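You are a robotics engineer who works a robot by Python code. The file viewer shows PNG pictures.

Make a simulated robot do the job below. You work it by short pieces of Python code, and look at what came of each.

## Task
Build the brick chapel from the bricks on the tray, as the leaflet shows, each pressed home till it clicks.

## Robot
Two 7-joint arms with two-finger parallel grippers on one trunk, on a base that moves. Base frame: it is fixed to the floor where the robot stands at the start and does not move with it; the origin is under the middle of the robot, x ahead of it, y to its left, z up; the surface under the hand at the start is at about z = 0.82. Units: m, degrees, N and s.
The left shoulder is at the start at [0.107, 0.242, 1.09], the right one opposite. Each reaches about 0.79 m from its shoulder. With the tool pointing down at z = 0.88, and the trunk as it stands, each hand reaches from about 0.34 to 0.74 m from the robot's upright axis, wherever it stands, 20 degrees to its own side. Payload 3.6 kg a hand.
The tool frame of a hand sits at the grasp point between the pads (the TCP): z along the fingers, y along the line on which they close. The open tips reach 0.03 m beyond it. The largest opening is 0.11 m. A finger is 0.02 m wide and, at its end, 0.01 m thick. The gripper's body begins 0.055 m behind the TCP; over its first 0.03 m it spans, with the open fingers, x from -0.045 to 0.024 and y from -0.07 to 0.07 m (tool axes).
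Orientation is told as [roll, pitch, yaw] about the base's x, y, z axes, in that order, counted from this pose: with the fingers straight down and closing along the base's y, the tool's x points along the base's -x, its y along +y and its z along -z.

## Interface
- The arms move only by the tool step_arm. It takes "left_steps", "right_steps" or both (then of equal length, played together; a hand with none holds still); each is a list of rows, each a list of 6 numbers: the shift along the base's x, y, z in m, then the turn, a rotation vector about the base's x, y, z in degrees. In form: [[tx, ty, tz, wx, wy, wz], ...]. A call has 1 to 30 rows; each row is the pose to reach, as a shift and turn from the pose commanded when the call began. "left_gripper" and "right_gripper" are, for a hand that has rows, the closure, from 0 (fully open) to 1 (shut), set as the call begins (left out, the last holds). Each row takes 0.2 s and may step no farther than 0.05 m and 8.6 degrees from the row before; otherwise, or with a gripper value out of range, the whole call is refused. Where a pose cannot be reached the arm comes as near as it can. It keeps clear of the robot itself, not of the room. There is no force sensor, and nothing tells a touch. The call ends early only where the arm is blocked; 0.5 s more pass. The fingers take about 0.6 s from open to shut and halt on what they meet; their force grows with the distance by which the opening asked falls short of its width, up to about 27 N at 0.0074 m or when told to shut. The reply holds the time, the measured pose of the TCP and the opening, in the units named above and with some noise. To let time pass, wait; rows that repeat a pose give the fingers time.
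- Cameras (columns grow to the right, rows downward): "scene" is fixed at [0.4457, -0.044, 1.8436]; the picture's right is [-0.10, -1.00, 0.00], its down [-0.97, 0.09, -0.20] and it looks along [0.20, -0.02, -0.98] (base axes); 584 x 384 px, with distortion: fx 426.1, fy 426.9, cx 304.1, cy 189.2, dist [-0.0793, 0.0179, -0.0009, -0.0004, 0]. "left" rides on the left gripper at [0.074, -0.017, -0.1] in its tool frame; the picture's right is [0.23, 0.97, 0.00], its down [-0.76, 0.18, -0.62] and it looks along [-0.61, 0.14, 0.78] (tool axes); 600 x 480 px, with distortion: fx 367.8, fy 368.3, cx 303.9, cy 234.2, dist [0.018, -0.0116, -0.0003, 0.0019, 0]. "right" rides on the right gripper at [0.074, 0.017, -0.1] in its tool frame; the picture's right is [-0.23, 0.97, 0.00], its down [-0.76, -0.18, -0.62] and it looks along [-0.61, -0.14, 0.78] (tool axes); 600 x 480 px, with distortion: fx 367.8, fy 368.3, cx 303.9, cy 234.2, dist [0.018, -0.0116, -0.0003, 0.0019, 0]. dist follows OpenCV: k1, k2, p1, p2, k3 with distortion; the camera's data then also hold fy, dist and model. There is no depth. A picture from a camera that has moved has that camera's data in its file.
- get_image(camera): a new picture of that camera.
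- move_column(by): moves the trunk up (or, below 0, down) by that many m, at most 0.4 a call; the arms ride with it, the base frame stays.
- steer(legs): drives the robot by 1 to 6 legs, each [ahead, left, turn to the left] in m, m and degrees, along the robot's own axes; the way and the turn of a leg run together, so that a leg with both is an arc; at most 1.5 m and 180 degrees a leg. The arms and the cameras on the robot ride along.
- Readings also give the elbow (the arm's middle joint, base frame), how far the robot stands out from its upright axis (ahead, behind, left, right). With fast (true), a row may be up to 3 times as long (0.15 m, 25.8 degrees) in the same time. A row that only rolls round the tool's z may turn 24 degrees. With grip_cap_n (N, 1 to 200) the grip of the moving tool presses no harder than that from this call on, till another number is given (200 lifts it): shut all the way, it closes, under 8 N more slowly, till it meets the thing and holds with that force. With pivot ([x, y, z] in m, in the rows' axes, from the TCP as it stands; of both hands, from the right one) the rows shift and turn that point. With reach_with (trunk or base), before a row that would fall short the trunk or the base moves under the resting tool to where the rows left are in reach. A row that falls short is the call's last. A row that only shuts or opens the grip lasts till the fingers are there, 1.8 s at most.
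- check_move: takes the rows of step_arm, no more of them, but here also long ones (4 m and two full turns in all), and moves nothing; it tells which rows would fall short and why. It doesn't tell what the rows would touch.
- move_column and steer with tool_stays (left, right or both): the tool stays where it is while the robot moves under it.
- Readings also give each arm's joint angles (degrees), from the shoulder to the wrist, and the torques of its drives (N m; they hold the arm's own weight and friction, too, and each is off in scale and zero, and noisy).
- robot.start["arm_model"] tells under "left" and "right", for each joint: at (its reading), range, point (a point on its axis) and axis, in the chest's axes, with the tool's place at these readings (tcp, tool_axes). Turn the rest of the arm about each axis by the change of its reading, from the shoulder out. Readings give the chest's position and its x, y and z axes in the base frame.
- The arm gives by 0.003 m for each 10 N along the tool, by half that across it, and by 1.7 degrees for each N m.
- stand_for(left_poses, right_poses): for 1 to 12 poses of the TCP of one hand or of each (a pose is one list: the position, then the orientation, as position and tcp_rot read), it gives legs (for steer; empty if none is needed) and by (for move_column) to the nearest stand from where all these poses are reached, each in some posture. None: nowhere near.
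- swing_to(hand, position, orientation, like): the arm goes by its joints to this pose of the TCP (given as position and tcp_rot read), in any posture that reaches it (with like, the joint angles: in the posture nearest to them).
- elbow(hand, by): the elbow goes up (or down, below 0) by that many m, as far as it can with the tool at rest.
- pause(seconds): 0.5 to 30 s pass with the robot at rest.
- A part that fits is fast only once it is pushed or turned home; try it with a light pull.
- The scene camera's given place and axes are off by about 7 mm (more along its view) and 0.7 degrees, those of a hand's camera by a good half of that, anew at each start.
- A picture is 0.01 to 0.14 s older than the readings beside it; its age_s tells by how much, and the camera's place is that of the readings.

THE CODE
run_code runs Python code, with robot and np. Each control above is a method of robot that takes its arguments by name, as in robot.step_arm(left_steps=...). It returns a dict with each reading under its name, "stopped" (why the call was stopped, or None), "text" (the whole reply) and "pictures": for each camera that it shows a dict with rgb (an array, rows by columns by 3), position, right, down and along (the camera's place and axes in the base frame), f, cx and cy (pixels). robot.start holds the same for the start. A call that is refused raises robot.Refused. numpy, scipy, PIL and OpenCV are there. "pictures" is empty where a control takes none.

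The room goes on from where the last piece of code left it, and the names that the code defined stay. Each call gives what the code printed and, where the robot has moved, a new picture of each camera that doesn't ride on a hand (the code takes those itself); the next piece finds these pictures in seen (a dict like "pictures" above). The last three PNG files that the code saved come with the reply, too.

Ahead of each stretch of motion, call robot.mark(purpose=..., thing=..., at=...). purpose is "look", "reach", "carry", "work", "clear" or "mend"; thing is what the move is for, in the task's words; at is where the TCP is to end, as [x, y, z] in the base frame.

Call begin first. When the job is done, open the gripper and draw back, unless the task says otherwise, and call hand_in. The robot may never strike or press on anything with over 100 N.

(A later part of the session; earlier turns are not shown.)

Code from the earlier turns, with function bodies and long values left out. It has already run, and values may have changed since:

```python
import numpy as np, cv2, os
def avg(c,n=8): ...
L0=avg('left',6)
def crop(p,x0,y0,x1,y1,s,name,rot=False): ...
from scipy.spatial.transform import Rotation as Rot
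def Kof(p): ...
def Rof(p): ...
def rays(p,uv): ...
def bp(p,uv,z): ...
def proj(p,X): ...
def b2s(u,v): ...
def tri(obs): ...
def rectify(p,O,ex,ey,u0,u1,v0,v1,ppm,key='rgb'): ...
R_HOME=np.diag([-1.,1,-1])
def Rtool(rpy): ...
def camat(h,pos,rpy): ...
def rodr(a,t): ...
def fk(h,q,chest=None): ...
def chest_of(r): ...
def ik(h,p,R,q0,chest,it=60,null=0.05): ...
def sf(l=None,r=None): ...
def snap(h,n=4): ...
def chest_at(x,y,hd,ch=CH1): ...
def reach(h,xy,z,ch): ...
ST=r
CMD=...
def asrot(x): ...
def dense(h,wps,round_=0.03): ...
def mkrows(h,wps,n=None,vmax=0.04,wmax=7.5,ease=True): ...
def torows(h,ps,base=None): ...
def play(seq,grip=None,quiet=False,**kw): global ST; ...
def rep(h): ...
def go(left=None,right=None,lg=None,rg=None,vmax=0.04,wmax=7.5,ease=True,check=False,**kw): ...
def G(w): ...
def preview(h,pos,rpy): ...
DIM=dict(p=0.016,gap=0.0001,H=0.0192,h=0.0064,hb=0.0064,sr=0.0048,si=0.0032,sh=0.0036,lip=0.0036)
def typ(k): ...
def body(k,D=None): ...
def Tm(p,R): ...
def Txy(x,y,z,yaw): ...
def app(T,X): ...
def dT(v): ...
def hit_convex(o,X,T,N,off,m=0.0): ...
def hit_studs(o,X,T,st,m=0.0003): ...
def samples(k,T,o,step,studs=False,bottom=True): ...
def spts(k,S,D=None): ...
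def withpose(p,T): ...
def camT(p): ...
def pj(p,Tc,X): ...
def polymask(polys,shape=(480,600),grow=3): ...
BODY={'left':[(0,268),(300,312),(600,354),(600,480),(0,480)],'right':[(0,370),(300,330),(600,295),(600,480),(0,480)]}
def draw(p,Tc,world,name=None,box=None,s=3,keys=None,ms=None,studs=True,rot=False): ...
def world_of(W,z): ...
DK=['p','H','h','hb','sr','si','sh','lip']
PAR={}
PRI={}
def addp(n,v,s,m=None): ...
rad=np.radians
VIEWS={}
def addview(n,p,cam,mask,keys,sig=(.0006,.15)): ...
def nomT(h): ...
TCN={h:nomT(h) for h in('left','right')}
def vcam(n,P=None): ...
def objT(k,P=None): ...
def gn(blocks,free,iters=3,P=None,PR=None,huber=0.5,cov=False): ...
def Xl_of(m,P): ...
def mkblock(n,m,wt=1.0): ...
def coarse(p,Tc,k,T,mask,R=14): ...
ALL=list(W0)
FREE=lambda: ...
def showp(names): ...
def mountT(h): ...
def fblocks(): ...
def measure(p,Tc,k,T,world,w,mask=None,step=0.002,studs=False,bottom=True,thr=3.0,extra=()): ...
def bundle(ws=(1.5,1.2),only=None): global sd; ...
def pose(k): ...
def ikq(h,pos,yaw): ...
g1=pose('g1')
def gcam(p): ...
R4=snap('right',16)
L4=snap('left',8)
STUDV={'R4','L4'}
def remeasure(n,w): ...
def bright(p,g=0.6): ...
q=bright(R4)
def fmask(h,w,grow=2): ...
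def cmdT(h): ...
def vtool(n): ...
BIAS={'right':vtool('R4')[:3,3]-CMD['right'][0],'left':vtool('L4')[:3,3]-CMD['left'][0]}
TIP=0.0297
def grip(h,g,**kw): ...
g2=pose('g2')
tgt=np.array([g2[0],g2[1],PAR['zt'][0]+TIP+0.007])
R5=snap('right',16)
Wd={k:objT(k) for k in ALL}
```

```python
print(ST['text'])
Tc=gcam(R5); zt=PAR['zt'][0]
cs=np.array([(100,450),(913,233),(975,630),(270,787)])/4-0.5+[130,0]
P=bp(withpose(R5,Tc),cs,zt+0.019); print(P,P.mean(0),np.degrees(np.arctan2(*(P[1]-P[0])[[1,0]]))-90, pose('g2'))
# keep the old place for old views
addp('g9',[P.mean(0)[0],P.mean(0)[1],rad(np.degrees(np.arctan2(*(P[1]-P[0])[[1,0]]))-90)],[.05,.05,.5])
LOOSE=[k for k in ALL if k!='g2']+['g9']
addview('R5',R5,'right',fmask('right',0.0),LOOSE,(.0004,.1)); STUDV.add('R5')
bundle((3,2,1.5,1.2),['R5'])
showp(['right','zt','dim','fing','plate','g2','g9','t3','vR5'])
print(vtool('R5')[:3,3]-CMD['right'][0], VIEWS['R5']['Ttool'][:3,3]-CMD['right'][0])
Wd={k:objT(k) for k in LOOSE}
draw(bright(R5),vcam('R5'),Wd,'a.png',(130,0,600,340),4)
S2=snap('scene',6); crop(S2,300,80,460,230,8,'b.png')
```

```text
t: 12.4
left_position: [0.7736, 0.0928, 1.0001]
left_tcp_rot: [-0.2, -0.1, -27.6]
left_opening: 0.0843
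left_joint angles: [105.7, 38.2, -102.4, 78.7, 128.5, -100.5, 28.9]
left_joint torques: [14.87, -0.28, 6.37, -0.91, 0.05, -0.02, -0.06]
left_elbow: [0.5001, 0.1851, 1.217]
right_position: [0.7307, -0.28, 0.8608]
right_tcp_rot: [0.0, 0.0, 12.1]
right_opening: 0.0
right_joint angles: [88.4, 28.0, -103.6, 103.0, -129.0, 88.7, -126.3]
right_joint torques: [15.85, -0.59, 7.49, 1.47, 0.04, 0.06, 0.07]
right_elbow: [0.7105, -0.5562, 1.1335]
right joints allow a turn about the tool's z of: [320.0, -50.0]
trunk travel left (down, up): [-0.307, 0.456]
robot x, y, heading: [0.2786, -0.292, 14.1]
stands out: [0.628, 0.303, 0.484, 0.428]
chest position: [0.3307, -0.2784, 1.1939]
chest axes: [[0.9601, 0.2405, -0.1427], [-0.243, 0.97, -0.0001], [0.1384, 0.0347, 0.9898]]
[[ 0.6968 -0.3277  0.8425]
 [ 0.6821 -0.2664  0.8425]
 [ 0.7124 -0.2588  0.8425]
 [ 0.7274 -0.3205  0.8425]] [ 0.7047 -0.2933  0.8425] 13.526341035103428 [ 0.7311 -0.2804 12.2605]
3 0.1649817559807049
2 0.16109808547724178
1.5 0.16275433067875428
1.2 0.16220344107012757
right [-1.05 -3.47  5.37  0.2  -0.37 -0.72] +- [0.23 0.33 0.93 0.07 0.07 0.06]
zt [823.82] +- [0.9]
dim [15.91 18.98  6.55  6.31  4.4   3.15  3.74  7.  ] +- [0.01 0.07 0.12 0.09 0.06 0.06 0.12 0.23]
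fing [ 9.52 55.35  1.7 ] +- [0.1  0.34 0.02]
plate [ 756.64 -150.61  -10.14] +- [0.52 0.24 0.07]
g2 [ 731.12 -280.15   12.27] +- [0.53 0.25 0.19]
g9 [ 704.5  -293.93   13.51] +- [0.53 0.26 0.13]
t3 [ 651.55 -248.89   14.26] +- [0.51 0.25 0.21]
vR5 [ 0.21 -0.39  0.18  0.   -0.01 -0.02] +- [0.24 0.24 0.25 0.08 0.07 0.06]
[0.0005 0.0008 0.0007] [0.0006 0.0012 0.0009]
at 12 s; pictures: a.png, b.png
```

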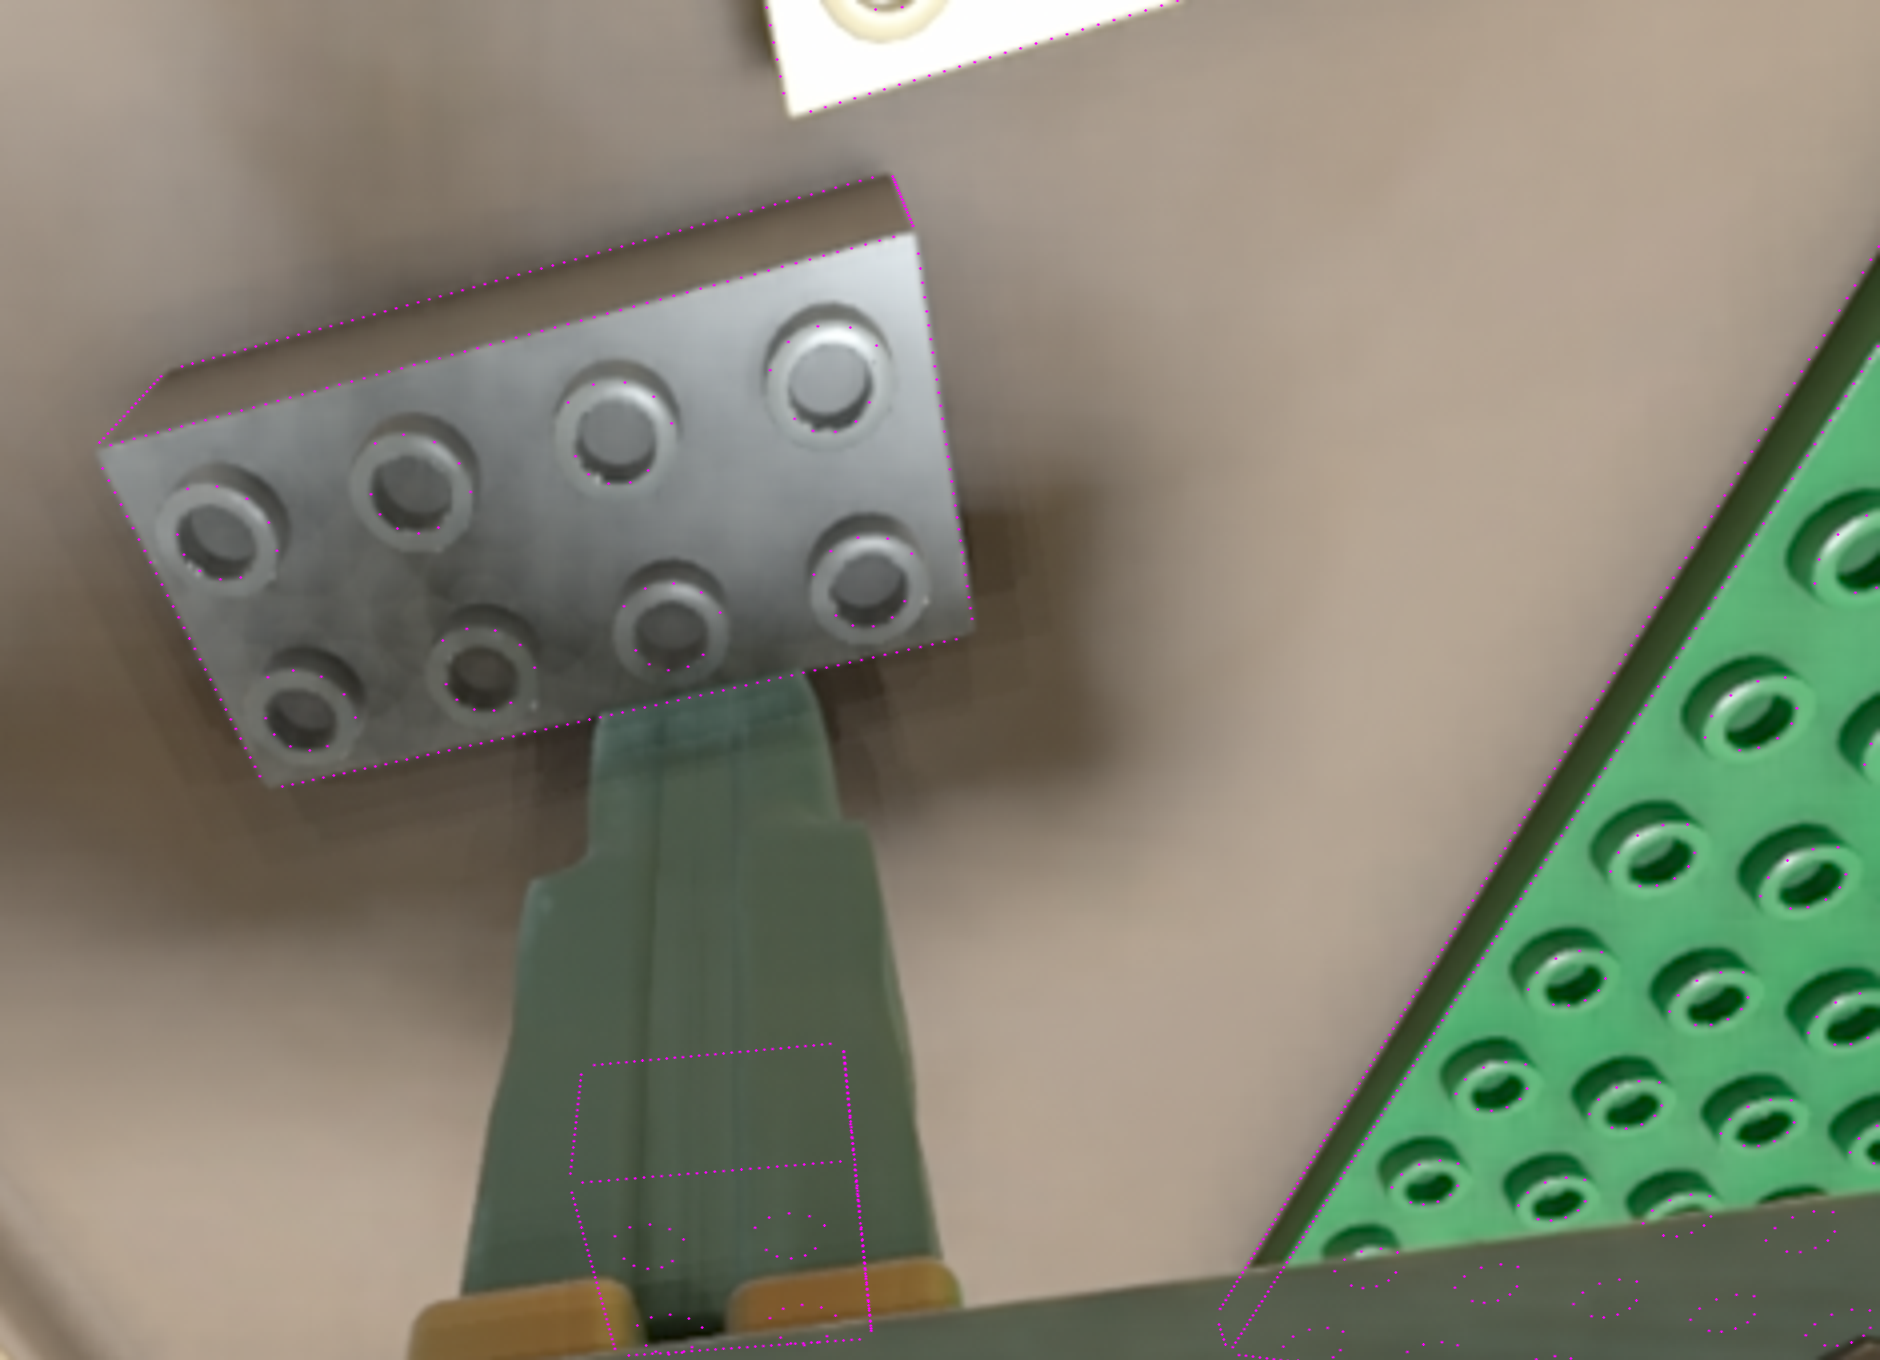

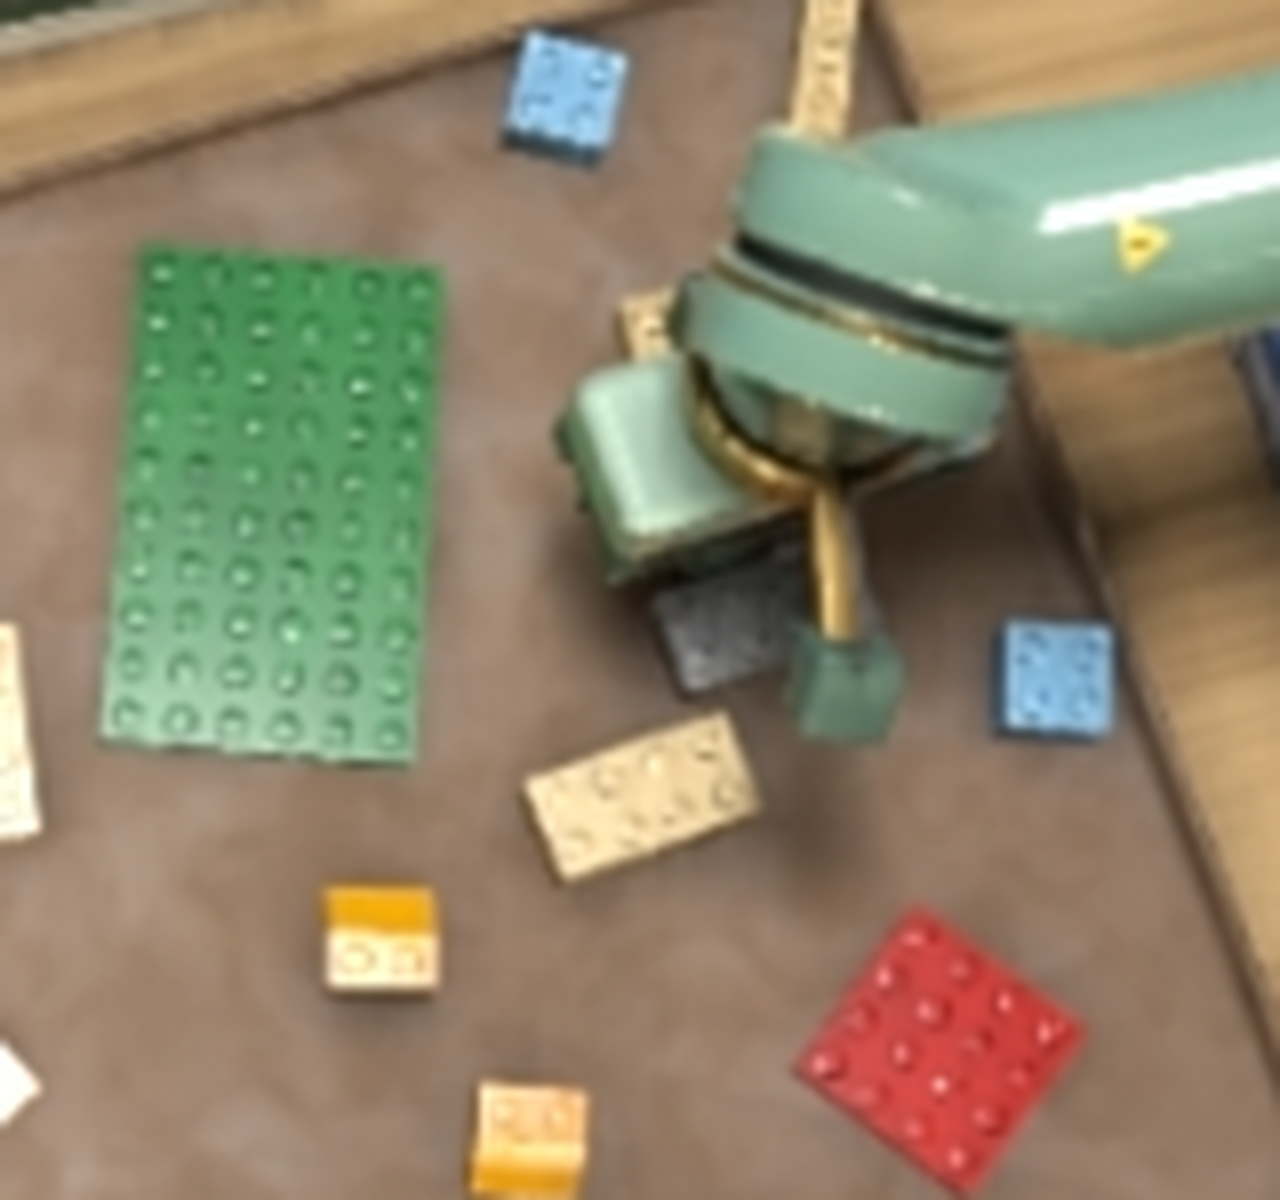

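```python
import time
def snap(h,n=12,settle=0.5):
    time.sleep(settle); a=[];ps=[];Rs=[]
    for i in range(n):
        p=robot.get_image(camera=h)['pictures'][h]; a.append(p['rgb'].astype(np.float32)); ps.append(np.array(p['position'])); Rs.append(Rof(p))
    p=dict(p); p['f32']=np.mean(a,0); p['rgb']=np.clip(p['f32'],0,255).astype(np.uint8); p['position']=np.mean(ps,0); p['possd']=np.std(ps,0)
    M=np.mean(Rs,0);u,s,vt=np.linalg.svd(M);M=u@vt; p.update(right=M[:,0],down=M[:,1],along=M[:,2],cam=h)
    if h in CMD: p['cmd']=cmdT(h); p['open']=ST[h+'_opening']
    return p
BIAS['right']=np.array([0.0004,0.0007,0.0006])
g=pose('g9'); tgt=np.array([g[0],g[1],PAR['zt'][0]+TIP+0.007])
robot.mark(purpose='mend',thing='grey 2x4 brick',at=list(tgt))
c=CMD['right'][0]
go(right=[(c+[0,0,0.022],12.3),(tgt-BIAS['right']+[0,0,0.024],g[2]),(tgt-BIAS['right'],g[2])],rg=G(0.082),vmax=0.018)
R6=snap('right',12); print(R6['possd']); Wd={k:objT(k) for k in LOOSE}
draw(bright(R6),gcam(R6),Wd,'a.png',(130,0,600,340),3)
```

```text
right t 14.1 pos [0.7046, -0.2935, 0.8601] rot [0.1, -0.1, 13.1] err mm [0.5 1.1 0.2] open 0.0822 q [88.5, 30.8, -105.0, 110.5, -131.3, 88.6, -122.1]
[0. 0. 0.]
at 14 s; pictures: scene, a.png
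```

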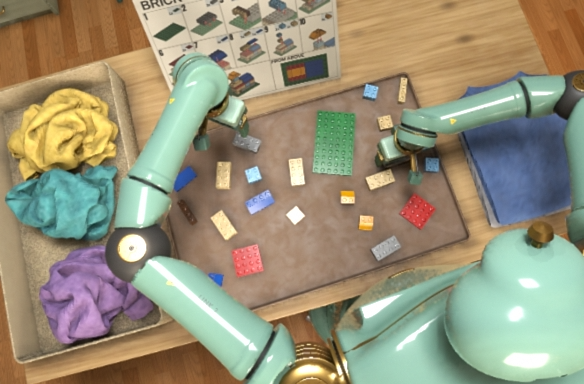

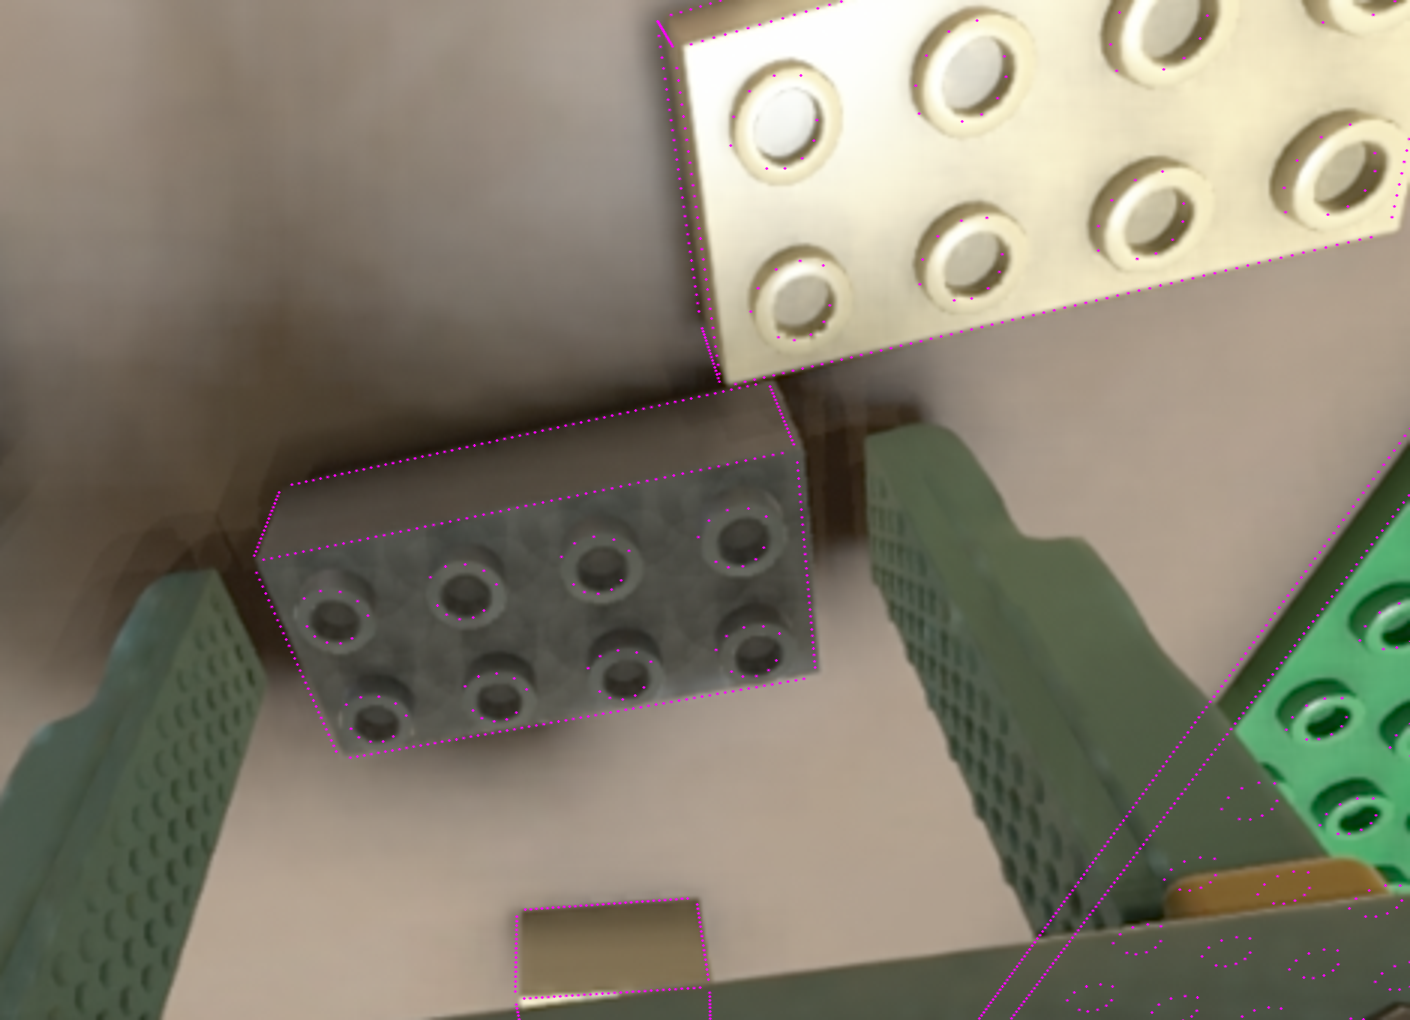

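```python
grip('right',G(0.051))
R7=snap('right',12); print(R7['possd'])
draw(bright(R7),gcam(R7),Wd,'a.png',(130,0,600,340),3)
```

```text
right t 14.6 pos [0.7047, -0.2938, 0.8598] rot [0.1, 0.1, 13.7] err mm [ 0.6  0.8 -0.1] open 0.0626 q [88.6, 30.8, -105.2, 110.5, -131.2, 88.5, -122.6]
[0. 0. 0.]
at 15 s; pictures: scene, a.png
```

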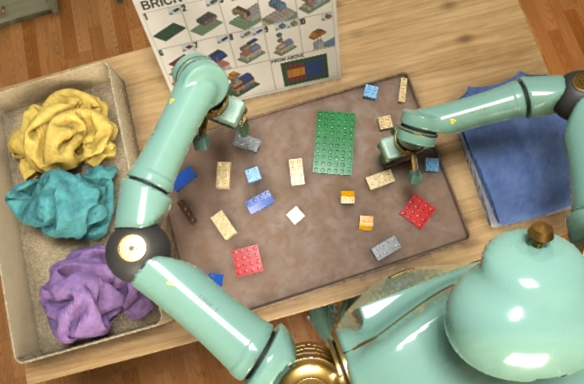

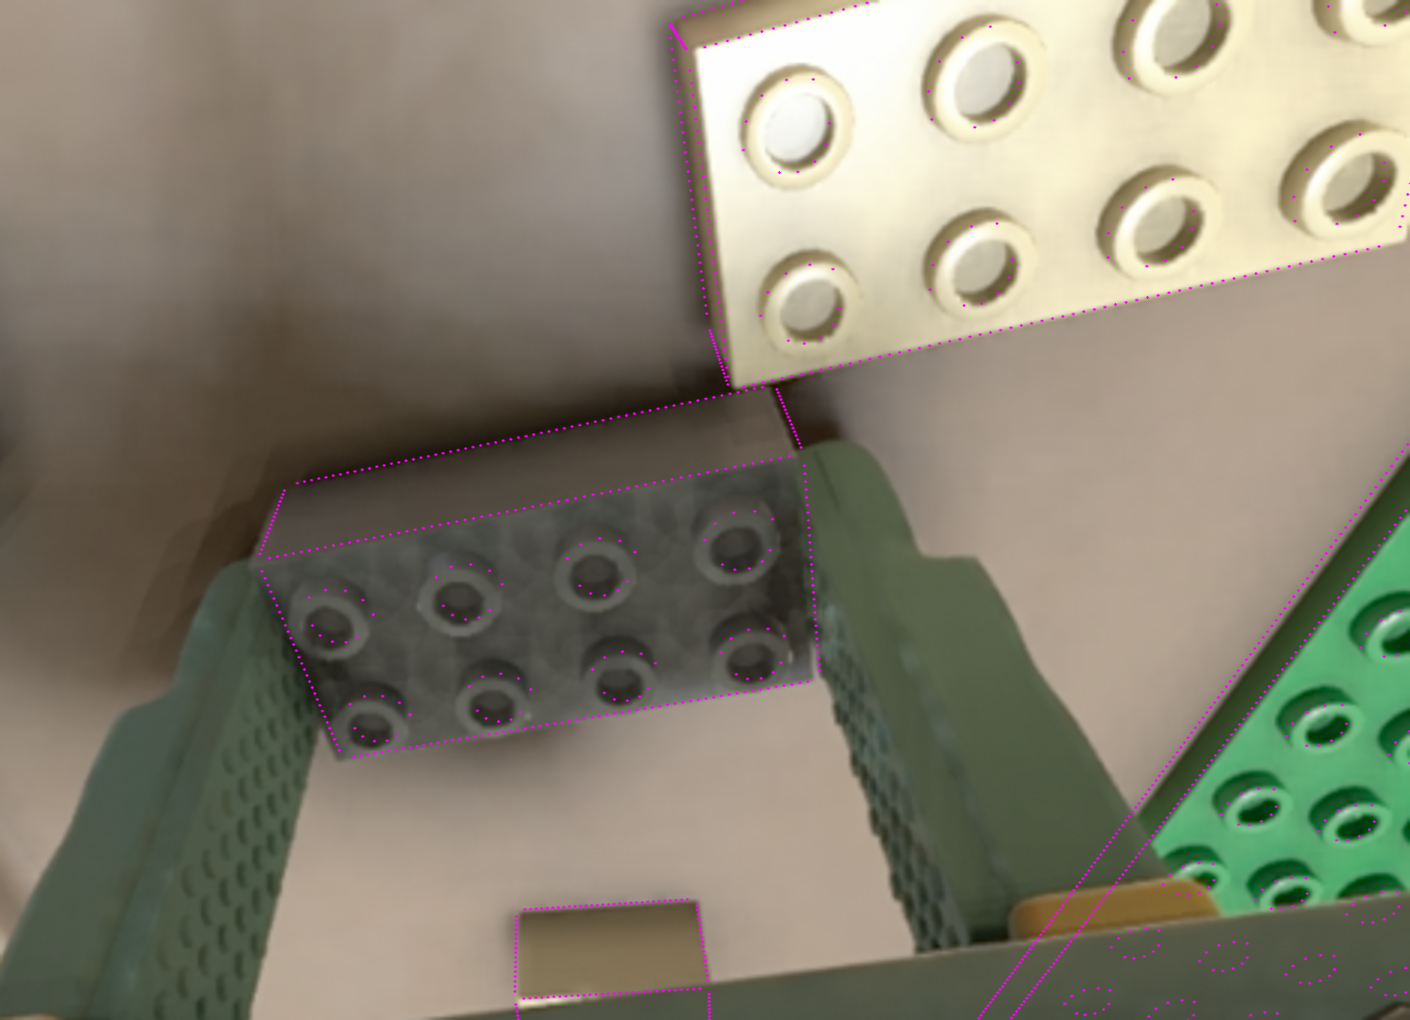

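```python
addview('R6',R6,'right',fmask('right',0.082),LOOSE,(.0004,.1)); STUDV.add('R6')
bundle((2,1.5,1.2),['R6']); showp(['right','zt','dim','plate','vR6'])
LOOSE.remove('plate')
PL=PAR['plate'].copy(); ZT=PAR['zt'][0]; STRUCT={'plate':np.eye(4)}
HB,HH,hh=0.0064,0.0191,0.0064
DIM.update(H=0.01905,h=0.0064,hb=0.0064); del PAR['dim'][:0] if False else None
```

```text
Traceback (most recent call last):
  File "code26", line 7
    DIM.update(H=0.01905,h=0.0064,hb=0.0064); del PAR['dim'][:0] if False else None
                                                  ^^^^^^^^^^^^^^^^^^^^^^^^^^^^^^^^^
SyntaxError: cannot delete conditional expression
at 15 s; pictures: none, as the robot has not moved
```

```python
addview('R6',R6,'right',fmask('right',0.082),LOOSE,(.0004,.1)); STUDV.add('R6')
bundle((2,1.5,1.2),['R6']); showp(['right','zt','dim','plate','vR6'])
LOOSE=[k for k in LOOSE if k!='plate']
PL=PAR['plate'].copy(); ZT=PAR['zt'][0]; STRUCT={'plate':np.eye(4)}
DIM.update(H=0.01905,h=0.0064,hb=0.0064)
MT={h:mountT(h) for h in ('left','right')}
def plT(v=None):
    v=PL if v is None else v; return Txy(v[0],v[1],ZT,np.degrees(v[2]))
def slot(u,v,z,yaw): return Txy((u-5)*DIM['p'],(v-3)*DIM['p'],DIM['hb']+z,yaw)
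def toolread(p): return camT(p)@np.linalg.inv(TCN[p['cam']])
FLIP=Tm([0,0,0],R_HOME)     # tool frame -> upright frame at the TCP (x away from the camera)
IH={}
def ihT(v): return FLIP@dT(v)
def fitview(p,held=None,struct=True,loose=(),ws=(3,2,1.3,1.0),plsig=(0.003,0.003,rad(1.5)),ihsig=(.001,.0003,.0004,rad(.3),rad(.7),rad(.3)),vsig=(.0004,.1),free6=(),studw=0.4):
    h=p['cam']; T0=toolread(p); mask=fmask(h,p['open']+(0.001 if held else 0))
    P={'v':np.zeros(6),'pl':PL.copy()}; PR={'v':(np.zeros(6),np.array([vsig[0]]*3+[rad(vsig[1])]*3)),'pl':(PL.copy(),np.array(plsig))}
    Tf={}
    if struct:
        for k in STRUCT:
            if k in free6:
                P['f'+k]=np.zeros(6); PR['f'+k]=(np.zeros(6),np.array([.002,.002,.004,rad(4),rad(4),rad(3)])); Tf[k]=(['pl','f'+k],lambda P,k=k:plT(P['pl'])@STRUCT[k]@dT(P['f'+k]))
            else: Tf[k]=(['pl'],lambda P,k=k:plT(P['pl'])@STRUCT[k])
    for k in loose:
        P[k]=PAR[k].copy(); PR[k]=(PAR[k].copy(),np.array([.003,.003,rad(3)])); Tf[k]=([k],lambda P,k=k:Txy(P[k][0],P[k][1],ZT,np.degrees(P[k][2])))
    if held:
        P['ih']=IH[h].copy(); PR['ih']=(IH[h].copy(),np.array(ihsig)); Tf[held]=(['ih'],lambda P:T0@dT(P['v'])@ihT(P['ih']))
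    cam=lambda P:T0@dT(P['v'])@MT[h]
    for w in ws:
        Wd={k:Tf[k][1](P) for k in Tf}; Tc=cam(P); ms=[];bl=[]
        Wo=dict(Wd); Wo.update({k:objT(k) for k in LOOSE if k not in Wd and k!=held})
        for k in Tf:
            m=measure(p,Tc,k,Wd[k],Wo,w,mask,step=0.0015,studs=(w<2.5 and studw>0),thr=1.2)
            if not m or len(m['w'])<6: continue
            ms.append(m); wt=m['w']*np.where(m['S'][:,0]==0,1,studw)*1.2
            bl.append((['v']+Tf[k][0],(lambda P,m=m,k=k:np.sum((pj(p,cam(P),app(Tf[k][1](P),m['Xl']))-m['uv'])*m['n'],1)),wt))
        if not bl: return None
        e,s_=gn(bl,list(P),iters=2,P=P,PR=PR,huber=0.5 if w<2.5 else 1.2,cov=True)
    return dict(P=P,sd=s_,e=e,ms=ms,Wd={k:Tf[k][1](P) for k in Tf},Tc=cam(P),tool=T0@dT(P['v']),p=p,held=held,res={m['k']:(len(m['w']),round(float(np.median(abs(b[1](P)))),2)) for m,b in zip(ms,bl)})
def v6(T): return np.r_[T[:3,3]*1000,Rot.from_matrix(T[:3,:3]).as_euler('xyz',degrees=True)].round(2)
def s6(v): return (v*np.array([1000]*3+[57.3]*3)).round(2)
def show(F,name='a.png',box=(100,0,560,320),s=3,g=0.6,pts=False):
    draw(bright(F['p'],g),F['Tc'],F['Wd'],name,box,s,ms=F['ms'] if pts else None,studs=False)
IH['right']=np.array([0,0,-(R7['cmd'][2,3]+BIAS['right'][2]-ZT),0,0,0])
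F=fitview(R7,'g9',struct=True,loose=['t3','t22']); print(F['e'],F['res'],s6(F['P']['ih']),s6(F['sd']['ih']),s6(F['P']['v']),(F['P']['pl']-PL)*1000)
print('brick above tray',F['Wd']['g9'][2,3]-ZT)
show(F,'a.png',pts=True)
```

```text
2 0.16480602726072213
1.5 0.16610093556601405
1.2 0.16547887969310676
right [-0.88 -3.54  5.37  0.17 -0.43 -0.72] +- [0.21 0.33 0.93 0.06 0.07 0.06]
zt [823.82] +- [0.89]
dim [15.91 18.96  6.55  6.28  4.43  3.15  3.83  6.98] +- [0.01 0.06 0.12 0.07 0.05 0.05 0.09 0.23]
plate [ 756.61 -150.48  -10.17] +- [0.51 0.22 0.07]
vR6 [-0.12 -0.36  0.11  0.08 -0.03  0.08] +- [0.21 0.21 0.21 0.06 0.07 0.05]
0.1871819899059508 {'plate': (101, 0.1), 't3': (174, 0.23), 't22': (38, 0.05), 'g9': (199, 0.38)} [  0.56  -0.16 -36.93  -0.08   0.3    0.08] [0.18 0.09 0.23 0.25 0.36 0.2 ] [ 0.01 -0.03 -0.17  0.02 -0.    0.  ] [0.0478 0.6058 0.0287]
brick above tray 0.0007100799450552309
at 15 s; pictures: a.png
```

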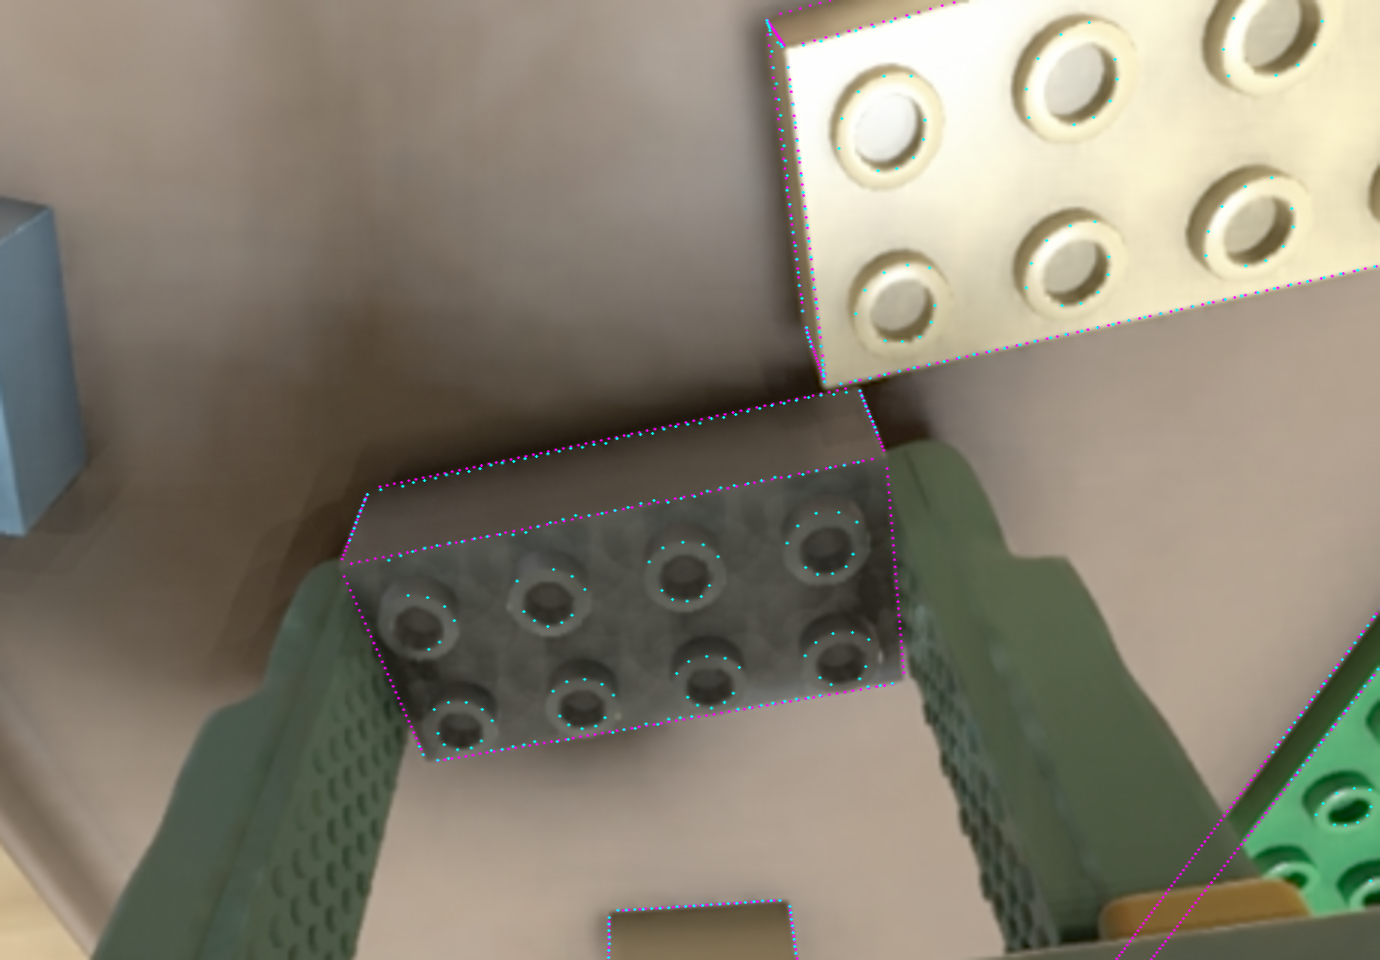

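```python
def resid(F,k):
    m=[m for m in F['ms'] if m['k']==k][0]; r=np.sum((m['uv']-pj(F['p'],F['Tc'],app(F['Wd'][k],m['Xl'])))*m['n'],1); S=m['S']; B=body(k); out=[]
    for key in sorted(set(map(tuple,S[S[:,0]==0][:,1:3].astype(int)))):
        q=(S[:,0]==0)&(S[:,1]==key[0])&(S[:,2]==key[1]); out.append(f"{((B['V'][key[0]]+B['V'][key[1]])*500).round().astype(int)} n{q.sum()} {np.median(r[q]):+.2f}{m['n'][q].mean(0).round(1)}")
    for t in (1,2):
        q=S[:,0]==t
        if q.any(): out.append(f"stud{t} n{q.sum()} du,dv={np.mean(r[q,None]*m['n'][q],0).round(2)}")
    print(k,'\n   '+'\n   '.join(out))
F=fitview(R7,'g9',struct=True,loose=['t3','t22'],studw=0.02,ihsig=(.001,.0003,.0002,rad(.15),rad(.2),rad(.3))); print(s6(F['P']['ih']),s6(F['sd']['ih']),F['Wd']['g9'][2,3]-ZT)
resid(F,'g9');resid(F,'t3');resid(F,'plate')
crop(bright(R7),215,150,405,260,9,'a.png')
crop(bright(R6,1.2),350,0,560,130,8,'b.png')
```

```text
[  0.55  -0.13 -36.83  -0.03   0.04   0.12] [0.13 0.09 0.16 0.14 0.18 0.2 ] 0.0008453114617846813
g9 
   [-16   0   0] n40 +0.74[0.2 1. ]
   [  0 -32  19] n2 -0.05[ 0.9 -0.4]
   [16  0 19] n29 -0.40[0.2 1. ]
   [-16 -32  10] n9 -0.05[0.9 0.4]
   [-16   0  19] n34 +0.14[0.2 1. ]
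   [-16  32  10] n9 -0.07[ 0.9 -0.4]
   stud1 n38 du,dv=[-0.08  0.15]
   stud2 n36 du,dv=[-0.02  0.47]
t3 
   [  0 -32   0] n20 -0.37[-1.   0.1]
   [ 16 -32  10] n9 +0.01[-0.9  0.3]
   [  0 -32  19] n20 -0.06[ 1.  -0.1]
   [16  0 19] n41 -0.02[0.2 1. ]
   [-16 -32  10] n8 -0.79[ 0.8 -0.6]
   [-16   0  19] n7 +0.74[0.3 1. ]
   stud1 n34 du,dv=[0.08 0.24]
   stud2 n35 du,dv=[0.11 0.35]
plate 
   [  0 -48   0] n33 -0.10[-0.8 -0.6]
   [  0 -48   6] n30 -0.08[0.8 0.6]
   stud1 n22 du,dv=[-0.08 -0.13]
   stud2 n16 du,dv=[-0.01 -0.01]
at 15 s; pictures: a.png, b.png
```

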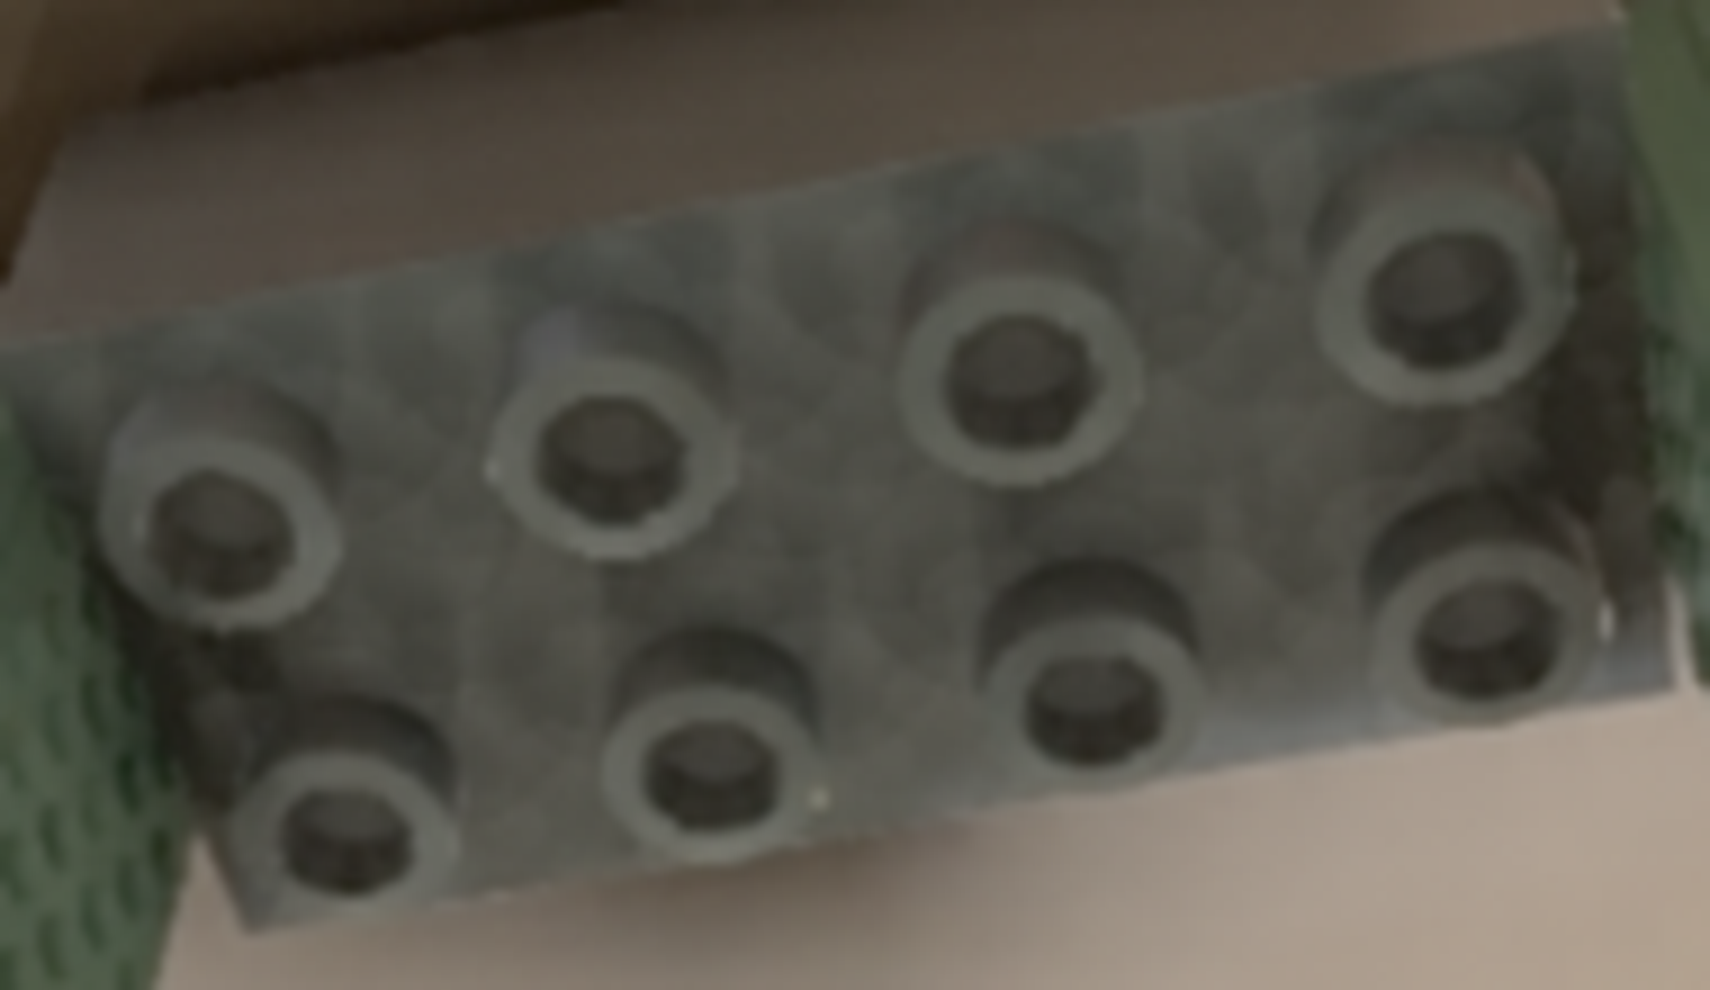

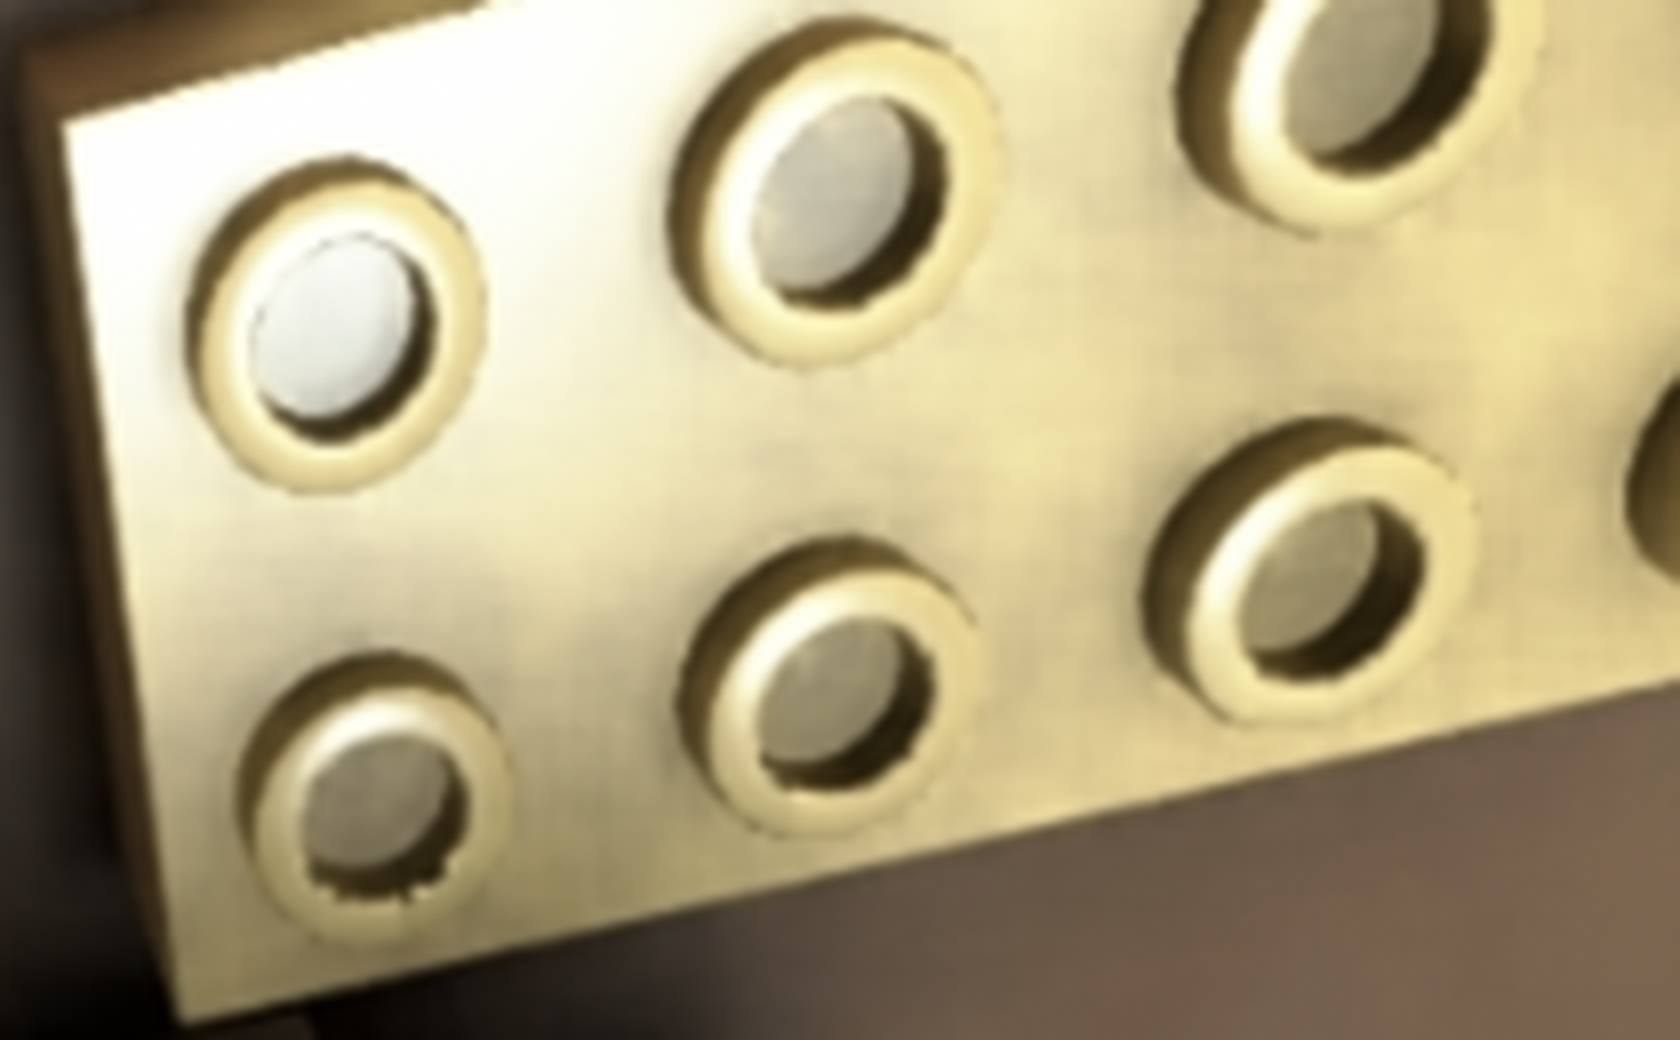

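```python
DK.append('gap'); PAR['dim']=np.r_[PAR['dim'],0.0002]; PRI['dim']=(np.r_[PRI['dim'][0],0.0002],np.r_[PRI['dim'][1],0.0003]); DIM['gap']=0.0002
bundle((1.5,1.2,1.2)); print(DK); showp(['left','right','zt','dim','fing','plate','vR5','vR6'])
PL=PAR['plate'].copy(); ZT=PAR['zt'][0]; MT={h:mountT(h) for h in ('left','right')}
F=fitview(R7,'g9',struct=True,loose=['t3','t22'],studw=0.3,ihsig=(.001,.0003,.001,rad(.15),rad(.2),rad(.3))); print(s6(F['P']['ih']),s6(F['sd']['ih']),F['Wd']['g9'][2,3]-ZT, F['tool'][:3,3]-CMD['right'][0])
resid(F,'g9');resid(F,'t3');resid(F,'plate')
```

```text
1.5 0.16300840934398916
1.2 0.1577073597731466
1.2 0.15726870335969406
['p', 'H', 'h', 'hb', 'sr', 'si', 'sh', 'lip', 'gap']
left [ 1.84  0.08  4.71 -0.05 -0.16  0.31] +- [0.26 0.37 0.94 0.09 0.08 0.06]
right [-1.12 -3.58  5.35  0.15 -0.35 -0.72] +- [0.21 0.32 0.93 0.06 0.07 0.06]
zt [823.87] +- [0.89]
dim [15.97 19.    6.6   6.29  4.45  3.14  3.89  7.07  0.24] +- [0.02 0.07 0.12 0.07 0.04 0.05 0.09 0.23 0.02]
fing [ 9.52 55.35  1.7 ] +- [0.1  0.34 0.02]
plate [ 756.64 -150.33  -10.11] +- [0.51 0.22 0.07]
vR5 [ 0.25 -0.23  0.03  0.02 -0.03  0.  ] +- [0.21 0.21 0.21 0.07 0.07 0.05]
vR6 [-0.19 -0.47  0.17  0.02 -0.05  0.02] +- [0.21 0.21 0.21 0.06 0.07 0.05]
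[  0.62  -0.16 -36.91  -0.02   0.02   0.08] [0.17 0.09 0.26 0.14 0.18 0.19] 0.0005821078233141375 [-0.0002 -0.0001  0.0014]
g9 
   [-16   0   0] n41 +0.51[0.2 1. ]
   [  0 -32  19] n2 -0.15[ 0.9 -0.4]
   [16  0 19] n28 -0.20[0.2 1. ]
   [-16 -32  10] n9 -0.28[0.9 0.4]
   [-16   0  19] n36 +0.00[0.2 1. ]
   [-16  32  10] n9 +0.04[ 0.9 -0.4]
   stud1 n38 du,dv=[-0.11  0.14]
   stud2 n36 du,dv=[-0.04  0.48]
t3 
   [  0 -32   0] n20 -0.41[-1.   0.1]
   [ 16 -32  10] n9 -0.01[-0.9  0.3]
   [  0 -32  19] n20 -0.06[ 1.  -0.1]
   [16  0 19] n41 -0.03[0.2 1. ]
   [-16 -32  10] n8 -0.53[ 0.8 -0.6]
   [-16   0  19] n8 +0.19[0.3 1. ]
   stud1 n34 du,dv=[0.  0.1]
   stud2 n35 du,dv=[0.02 0.17]
plate 
   [  0 -48   0] n33 -0.01[-0.8 -0.6]
   [  0 -48   6] n30 +0.01[0.8 0.6]
   stud1 n22 du,dv=[-0.02 -0.05]
   stud2 n16 du,dv=[0.06 0.1 ]
at 15 s; pictures: none, as the robot has not moved
```

```python
PRI['dim'][0][:4]=[0.016,0.0192,0.0064,0.0064]; PRI['dim'][1][:4]=[5e-6,5e-5,5e-5,5e-5]
bundle((1.2,)); showp(['left','right','zt','dim','plate'])
PL=PAR['plate'].copy(); ZT=PAR['zt'][0]; MT={h:mountT(h) for h in ('left','right')}
DIM.update(p=0.016,H=0.0192,h=0.0064,hb=0.0064)
F=fitview(R7,'g9',struct=True,loose=['t3','t22'],studw=0.3,ihsig=(.001,.0003,.001,rad(.15),rad(.2),rad(.3))); print(s6(F['P']['ih']),F['Wd']['g9'][2,3]-ZT)
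IH['right']=F['P']['ih'].copy(); LOOSE.remove('g9')
def tool_for(h,Tw):
    T=Tw@np.linalg.inv(Tm(IH[h][:3],Rot.from_euler('z',IH[h][5])))   # upright frame at the TCP, kept level
    return T[:3,3]-BIAS[h],Rot.from_matrix(T[:3,:3])
SL=slot(5,4,0,-90)
pos,Rr=tool_for('right',plT()@SL); print(pos,Rr.as_euler('xyz',degrees=True))
robot.mark(purpose='carry',thing='grey 2x4 brick',at=list(pos))
c=CMD['right'][0]
go(right=[(c+[0,0,0.035],CMD['right'][1]),(pos+[0,0,0.035],Rr),(pos+[0,0,0.010],Rr)],wmax=8.2)
R8=snap('right',16)
def relerr(F,SL):
    Tt=plT(F['P']['pl'])@SL; return v6(np.linalg.inv(Tt)@F['Wd'][F['held']])
F=fitview(R8,'g9',loose=['t2'],ws=(5,3,2,1.3,1.0),ihsig=(.0005,.0003,.0004,rad(.2),rad(.3),rad(.3))); print(F['res'],'ih',s6(F['P']['ih']),'v',s6(F['P']['v']),'pl',(F['P']['pl']-PL)*[1e3,1e3,57.3]); print('rel',relerr(F,SL))
resid(F,'g9');resid(F,'plate')
show(F,'a.png',box=(40,0,600,340))
```

```text
1.2 0.1568525885901105
left [ 1.8   0.08  4.73 -0.05 -0.14  0.32] +- [0.26 0.37 0.93 0.09 0.08 0.06]
right [-1.13 -3.57  5.42  0.16 -0.35 -0.73] +- [0.21 0.32 0.93 0.06 0.07 0.06]
zt [823.52] +- [0.87]
dim [16.   19.14  6.43  6.37  4.45  3.15  3.85  7.13  0.26] +- [0.   0.04 0.05 0.04 0.04 0.05 0.09 0.23 0.02]
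plate [ 756.83 -150.28  -10.11] +- [0.5  0.22 0.07]
[  0.71  -0.2  -37.24  -0.02   0.01   0.08] 0.0006126543267633844
[ 0.7596 -0.1346  0.8666] [   0.        0.     -100.1865]
right t 18.5 pos [0.7609, -0.1352, 0.8776] rot [0.1, -0.2, -100.1] err mm [ 1.3 -0.6  1. ] open 0.0626 q [79.3, 1.2, -85.3, 68.9, -142.6, 105.7, -31.7]
{'plate': (451, 0.24), 't2': (61, 0.42), 'g9': (197, 0.19)} ih [  0.79  -0.28 -37.11  -0.05   0.14   0.17] v [ 0.03  0.04  0.05 -0.   -0.    0.  ] pl [-0.8696 -1.5699  0.1029]
rel [ 1.45  0.19 12.34  0.01 -0.12 -0.06]
g9 
   [-16   0   0] n41 +0.04[0.2 1. ]
   [  0 -32  19] n2 -0.36[ 0.9 -0.4]
   [16  0 19] n29 -0.32[0.2 1. ]
   [-16 -32  10] n9 -0.19[0.9 0.4]
   [-16   0  19] n37 +0.13[0.2 1. ]
   [-16  32  10] n9 +0.09[ 0.9 -0.4]
   stud1 n33 du,dv=[-0.07 -0.08]
   stud2 n37 du,dv=[-0.  0.]
plate 
   [  0 -48   6] n16 +0.44[-0.2 -1. ]
   [80  0  6] n49 -0.00[1.  0.1]
   [-80   0   6] n12 +0.12[ 0.9 -0.5]
   [ 0 48  0] n68 +0.56[0.2 1. ]
   [80 48  3] n1 -0.37[-0.4  0.9]
   [ 0 48  6] n105 +0.03[-0.2 -1. ]
   stud1 n101 du,dv=[0.01 0.02]
   stud2 n99 du,dv=[-0.07  0.11]
at 18 s; pictures: scene, a.png
```

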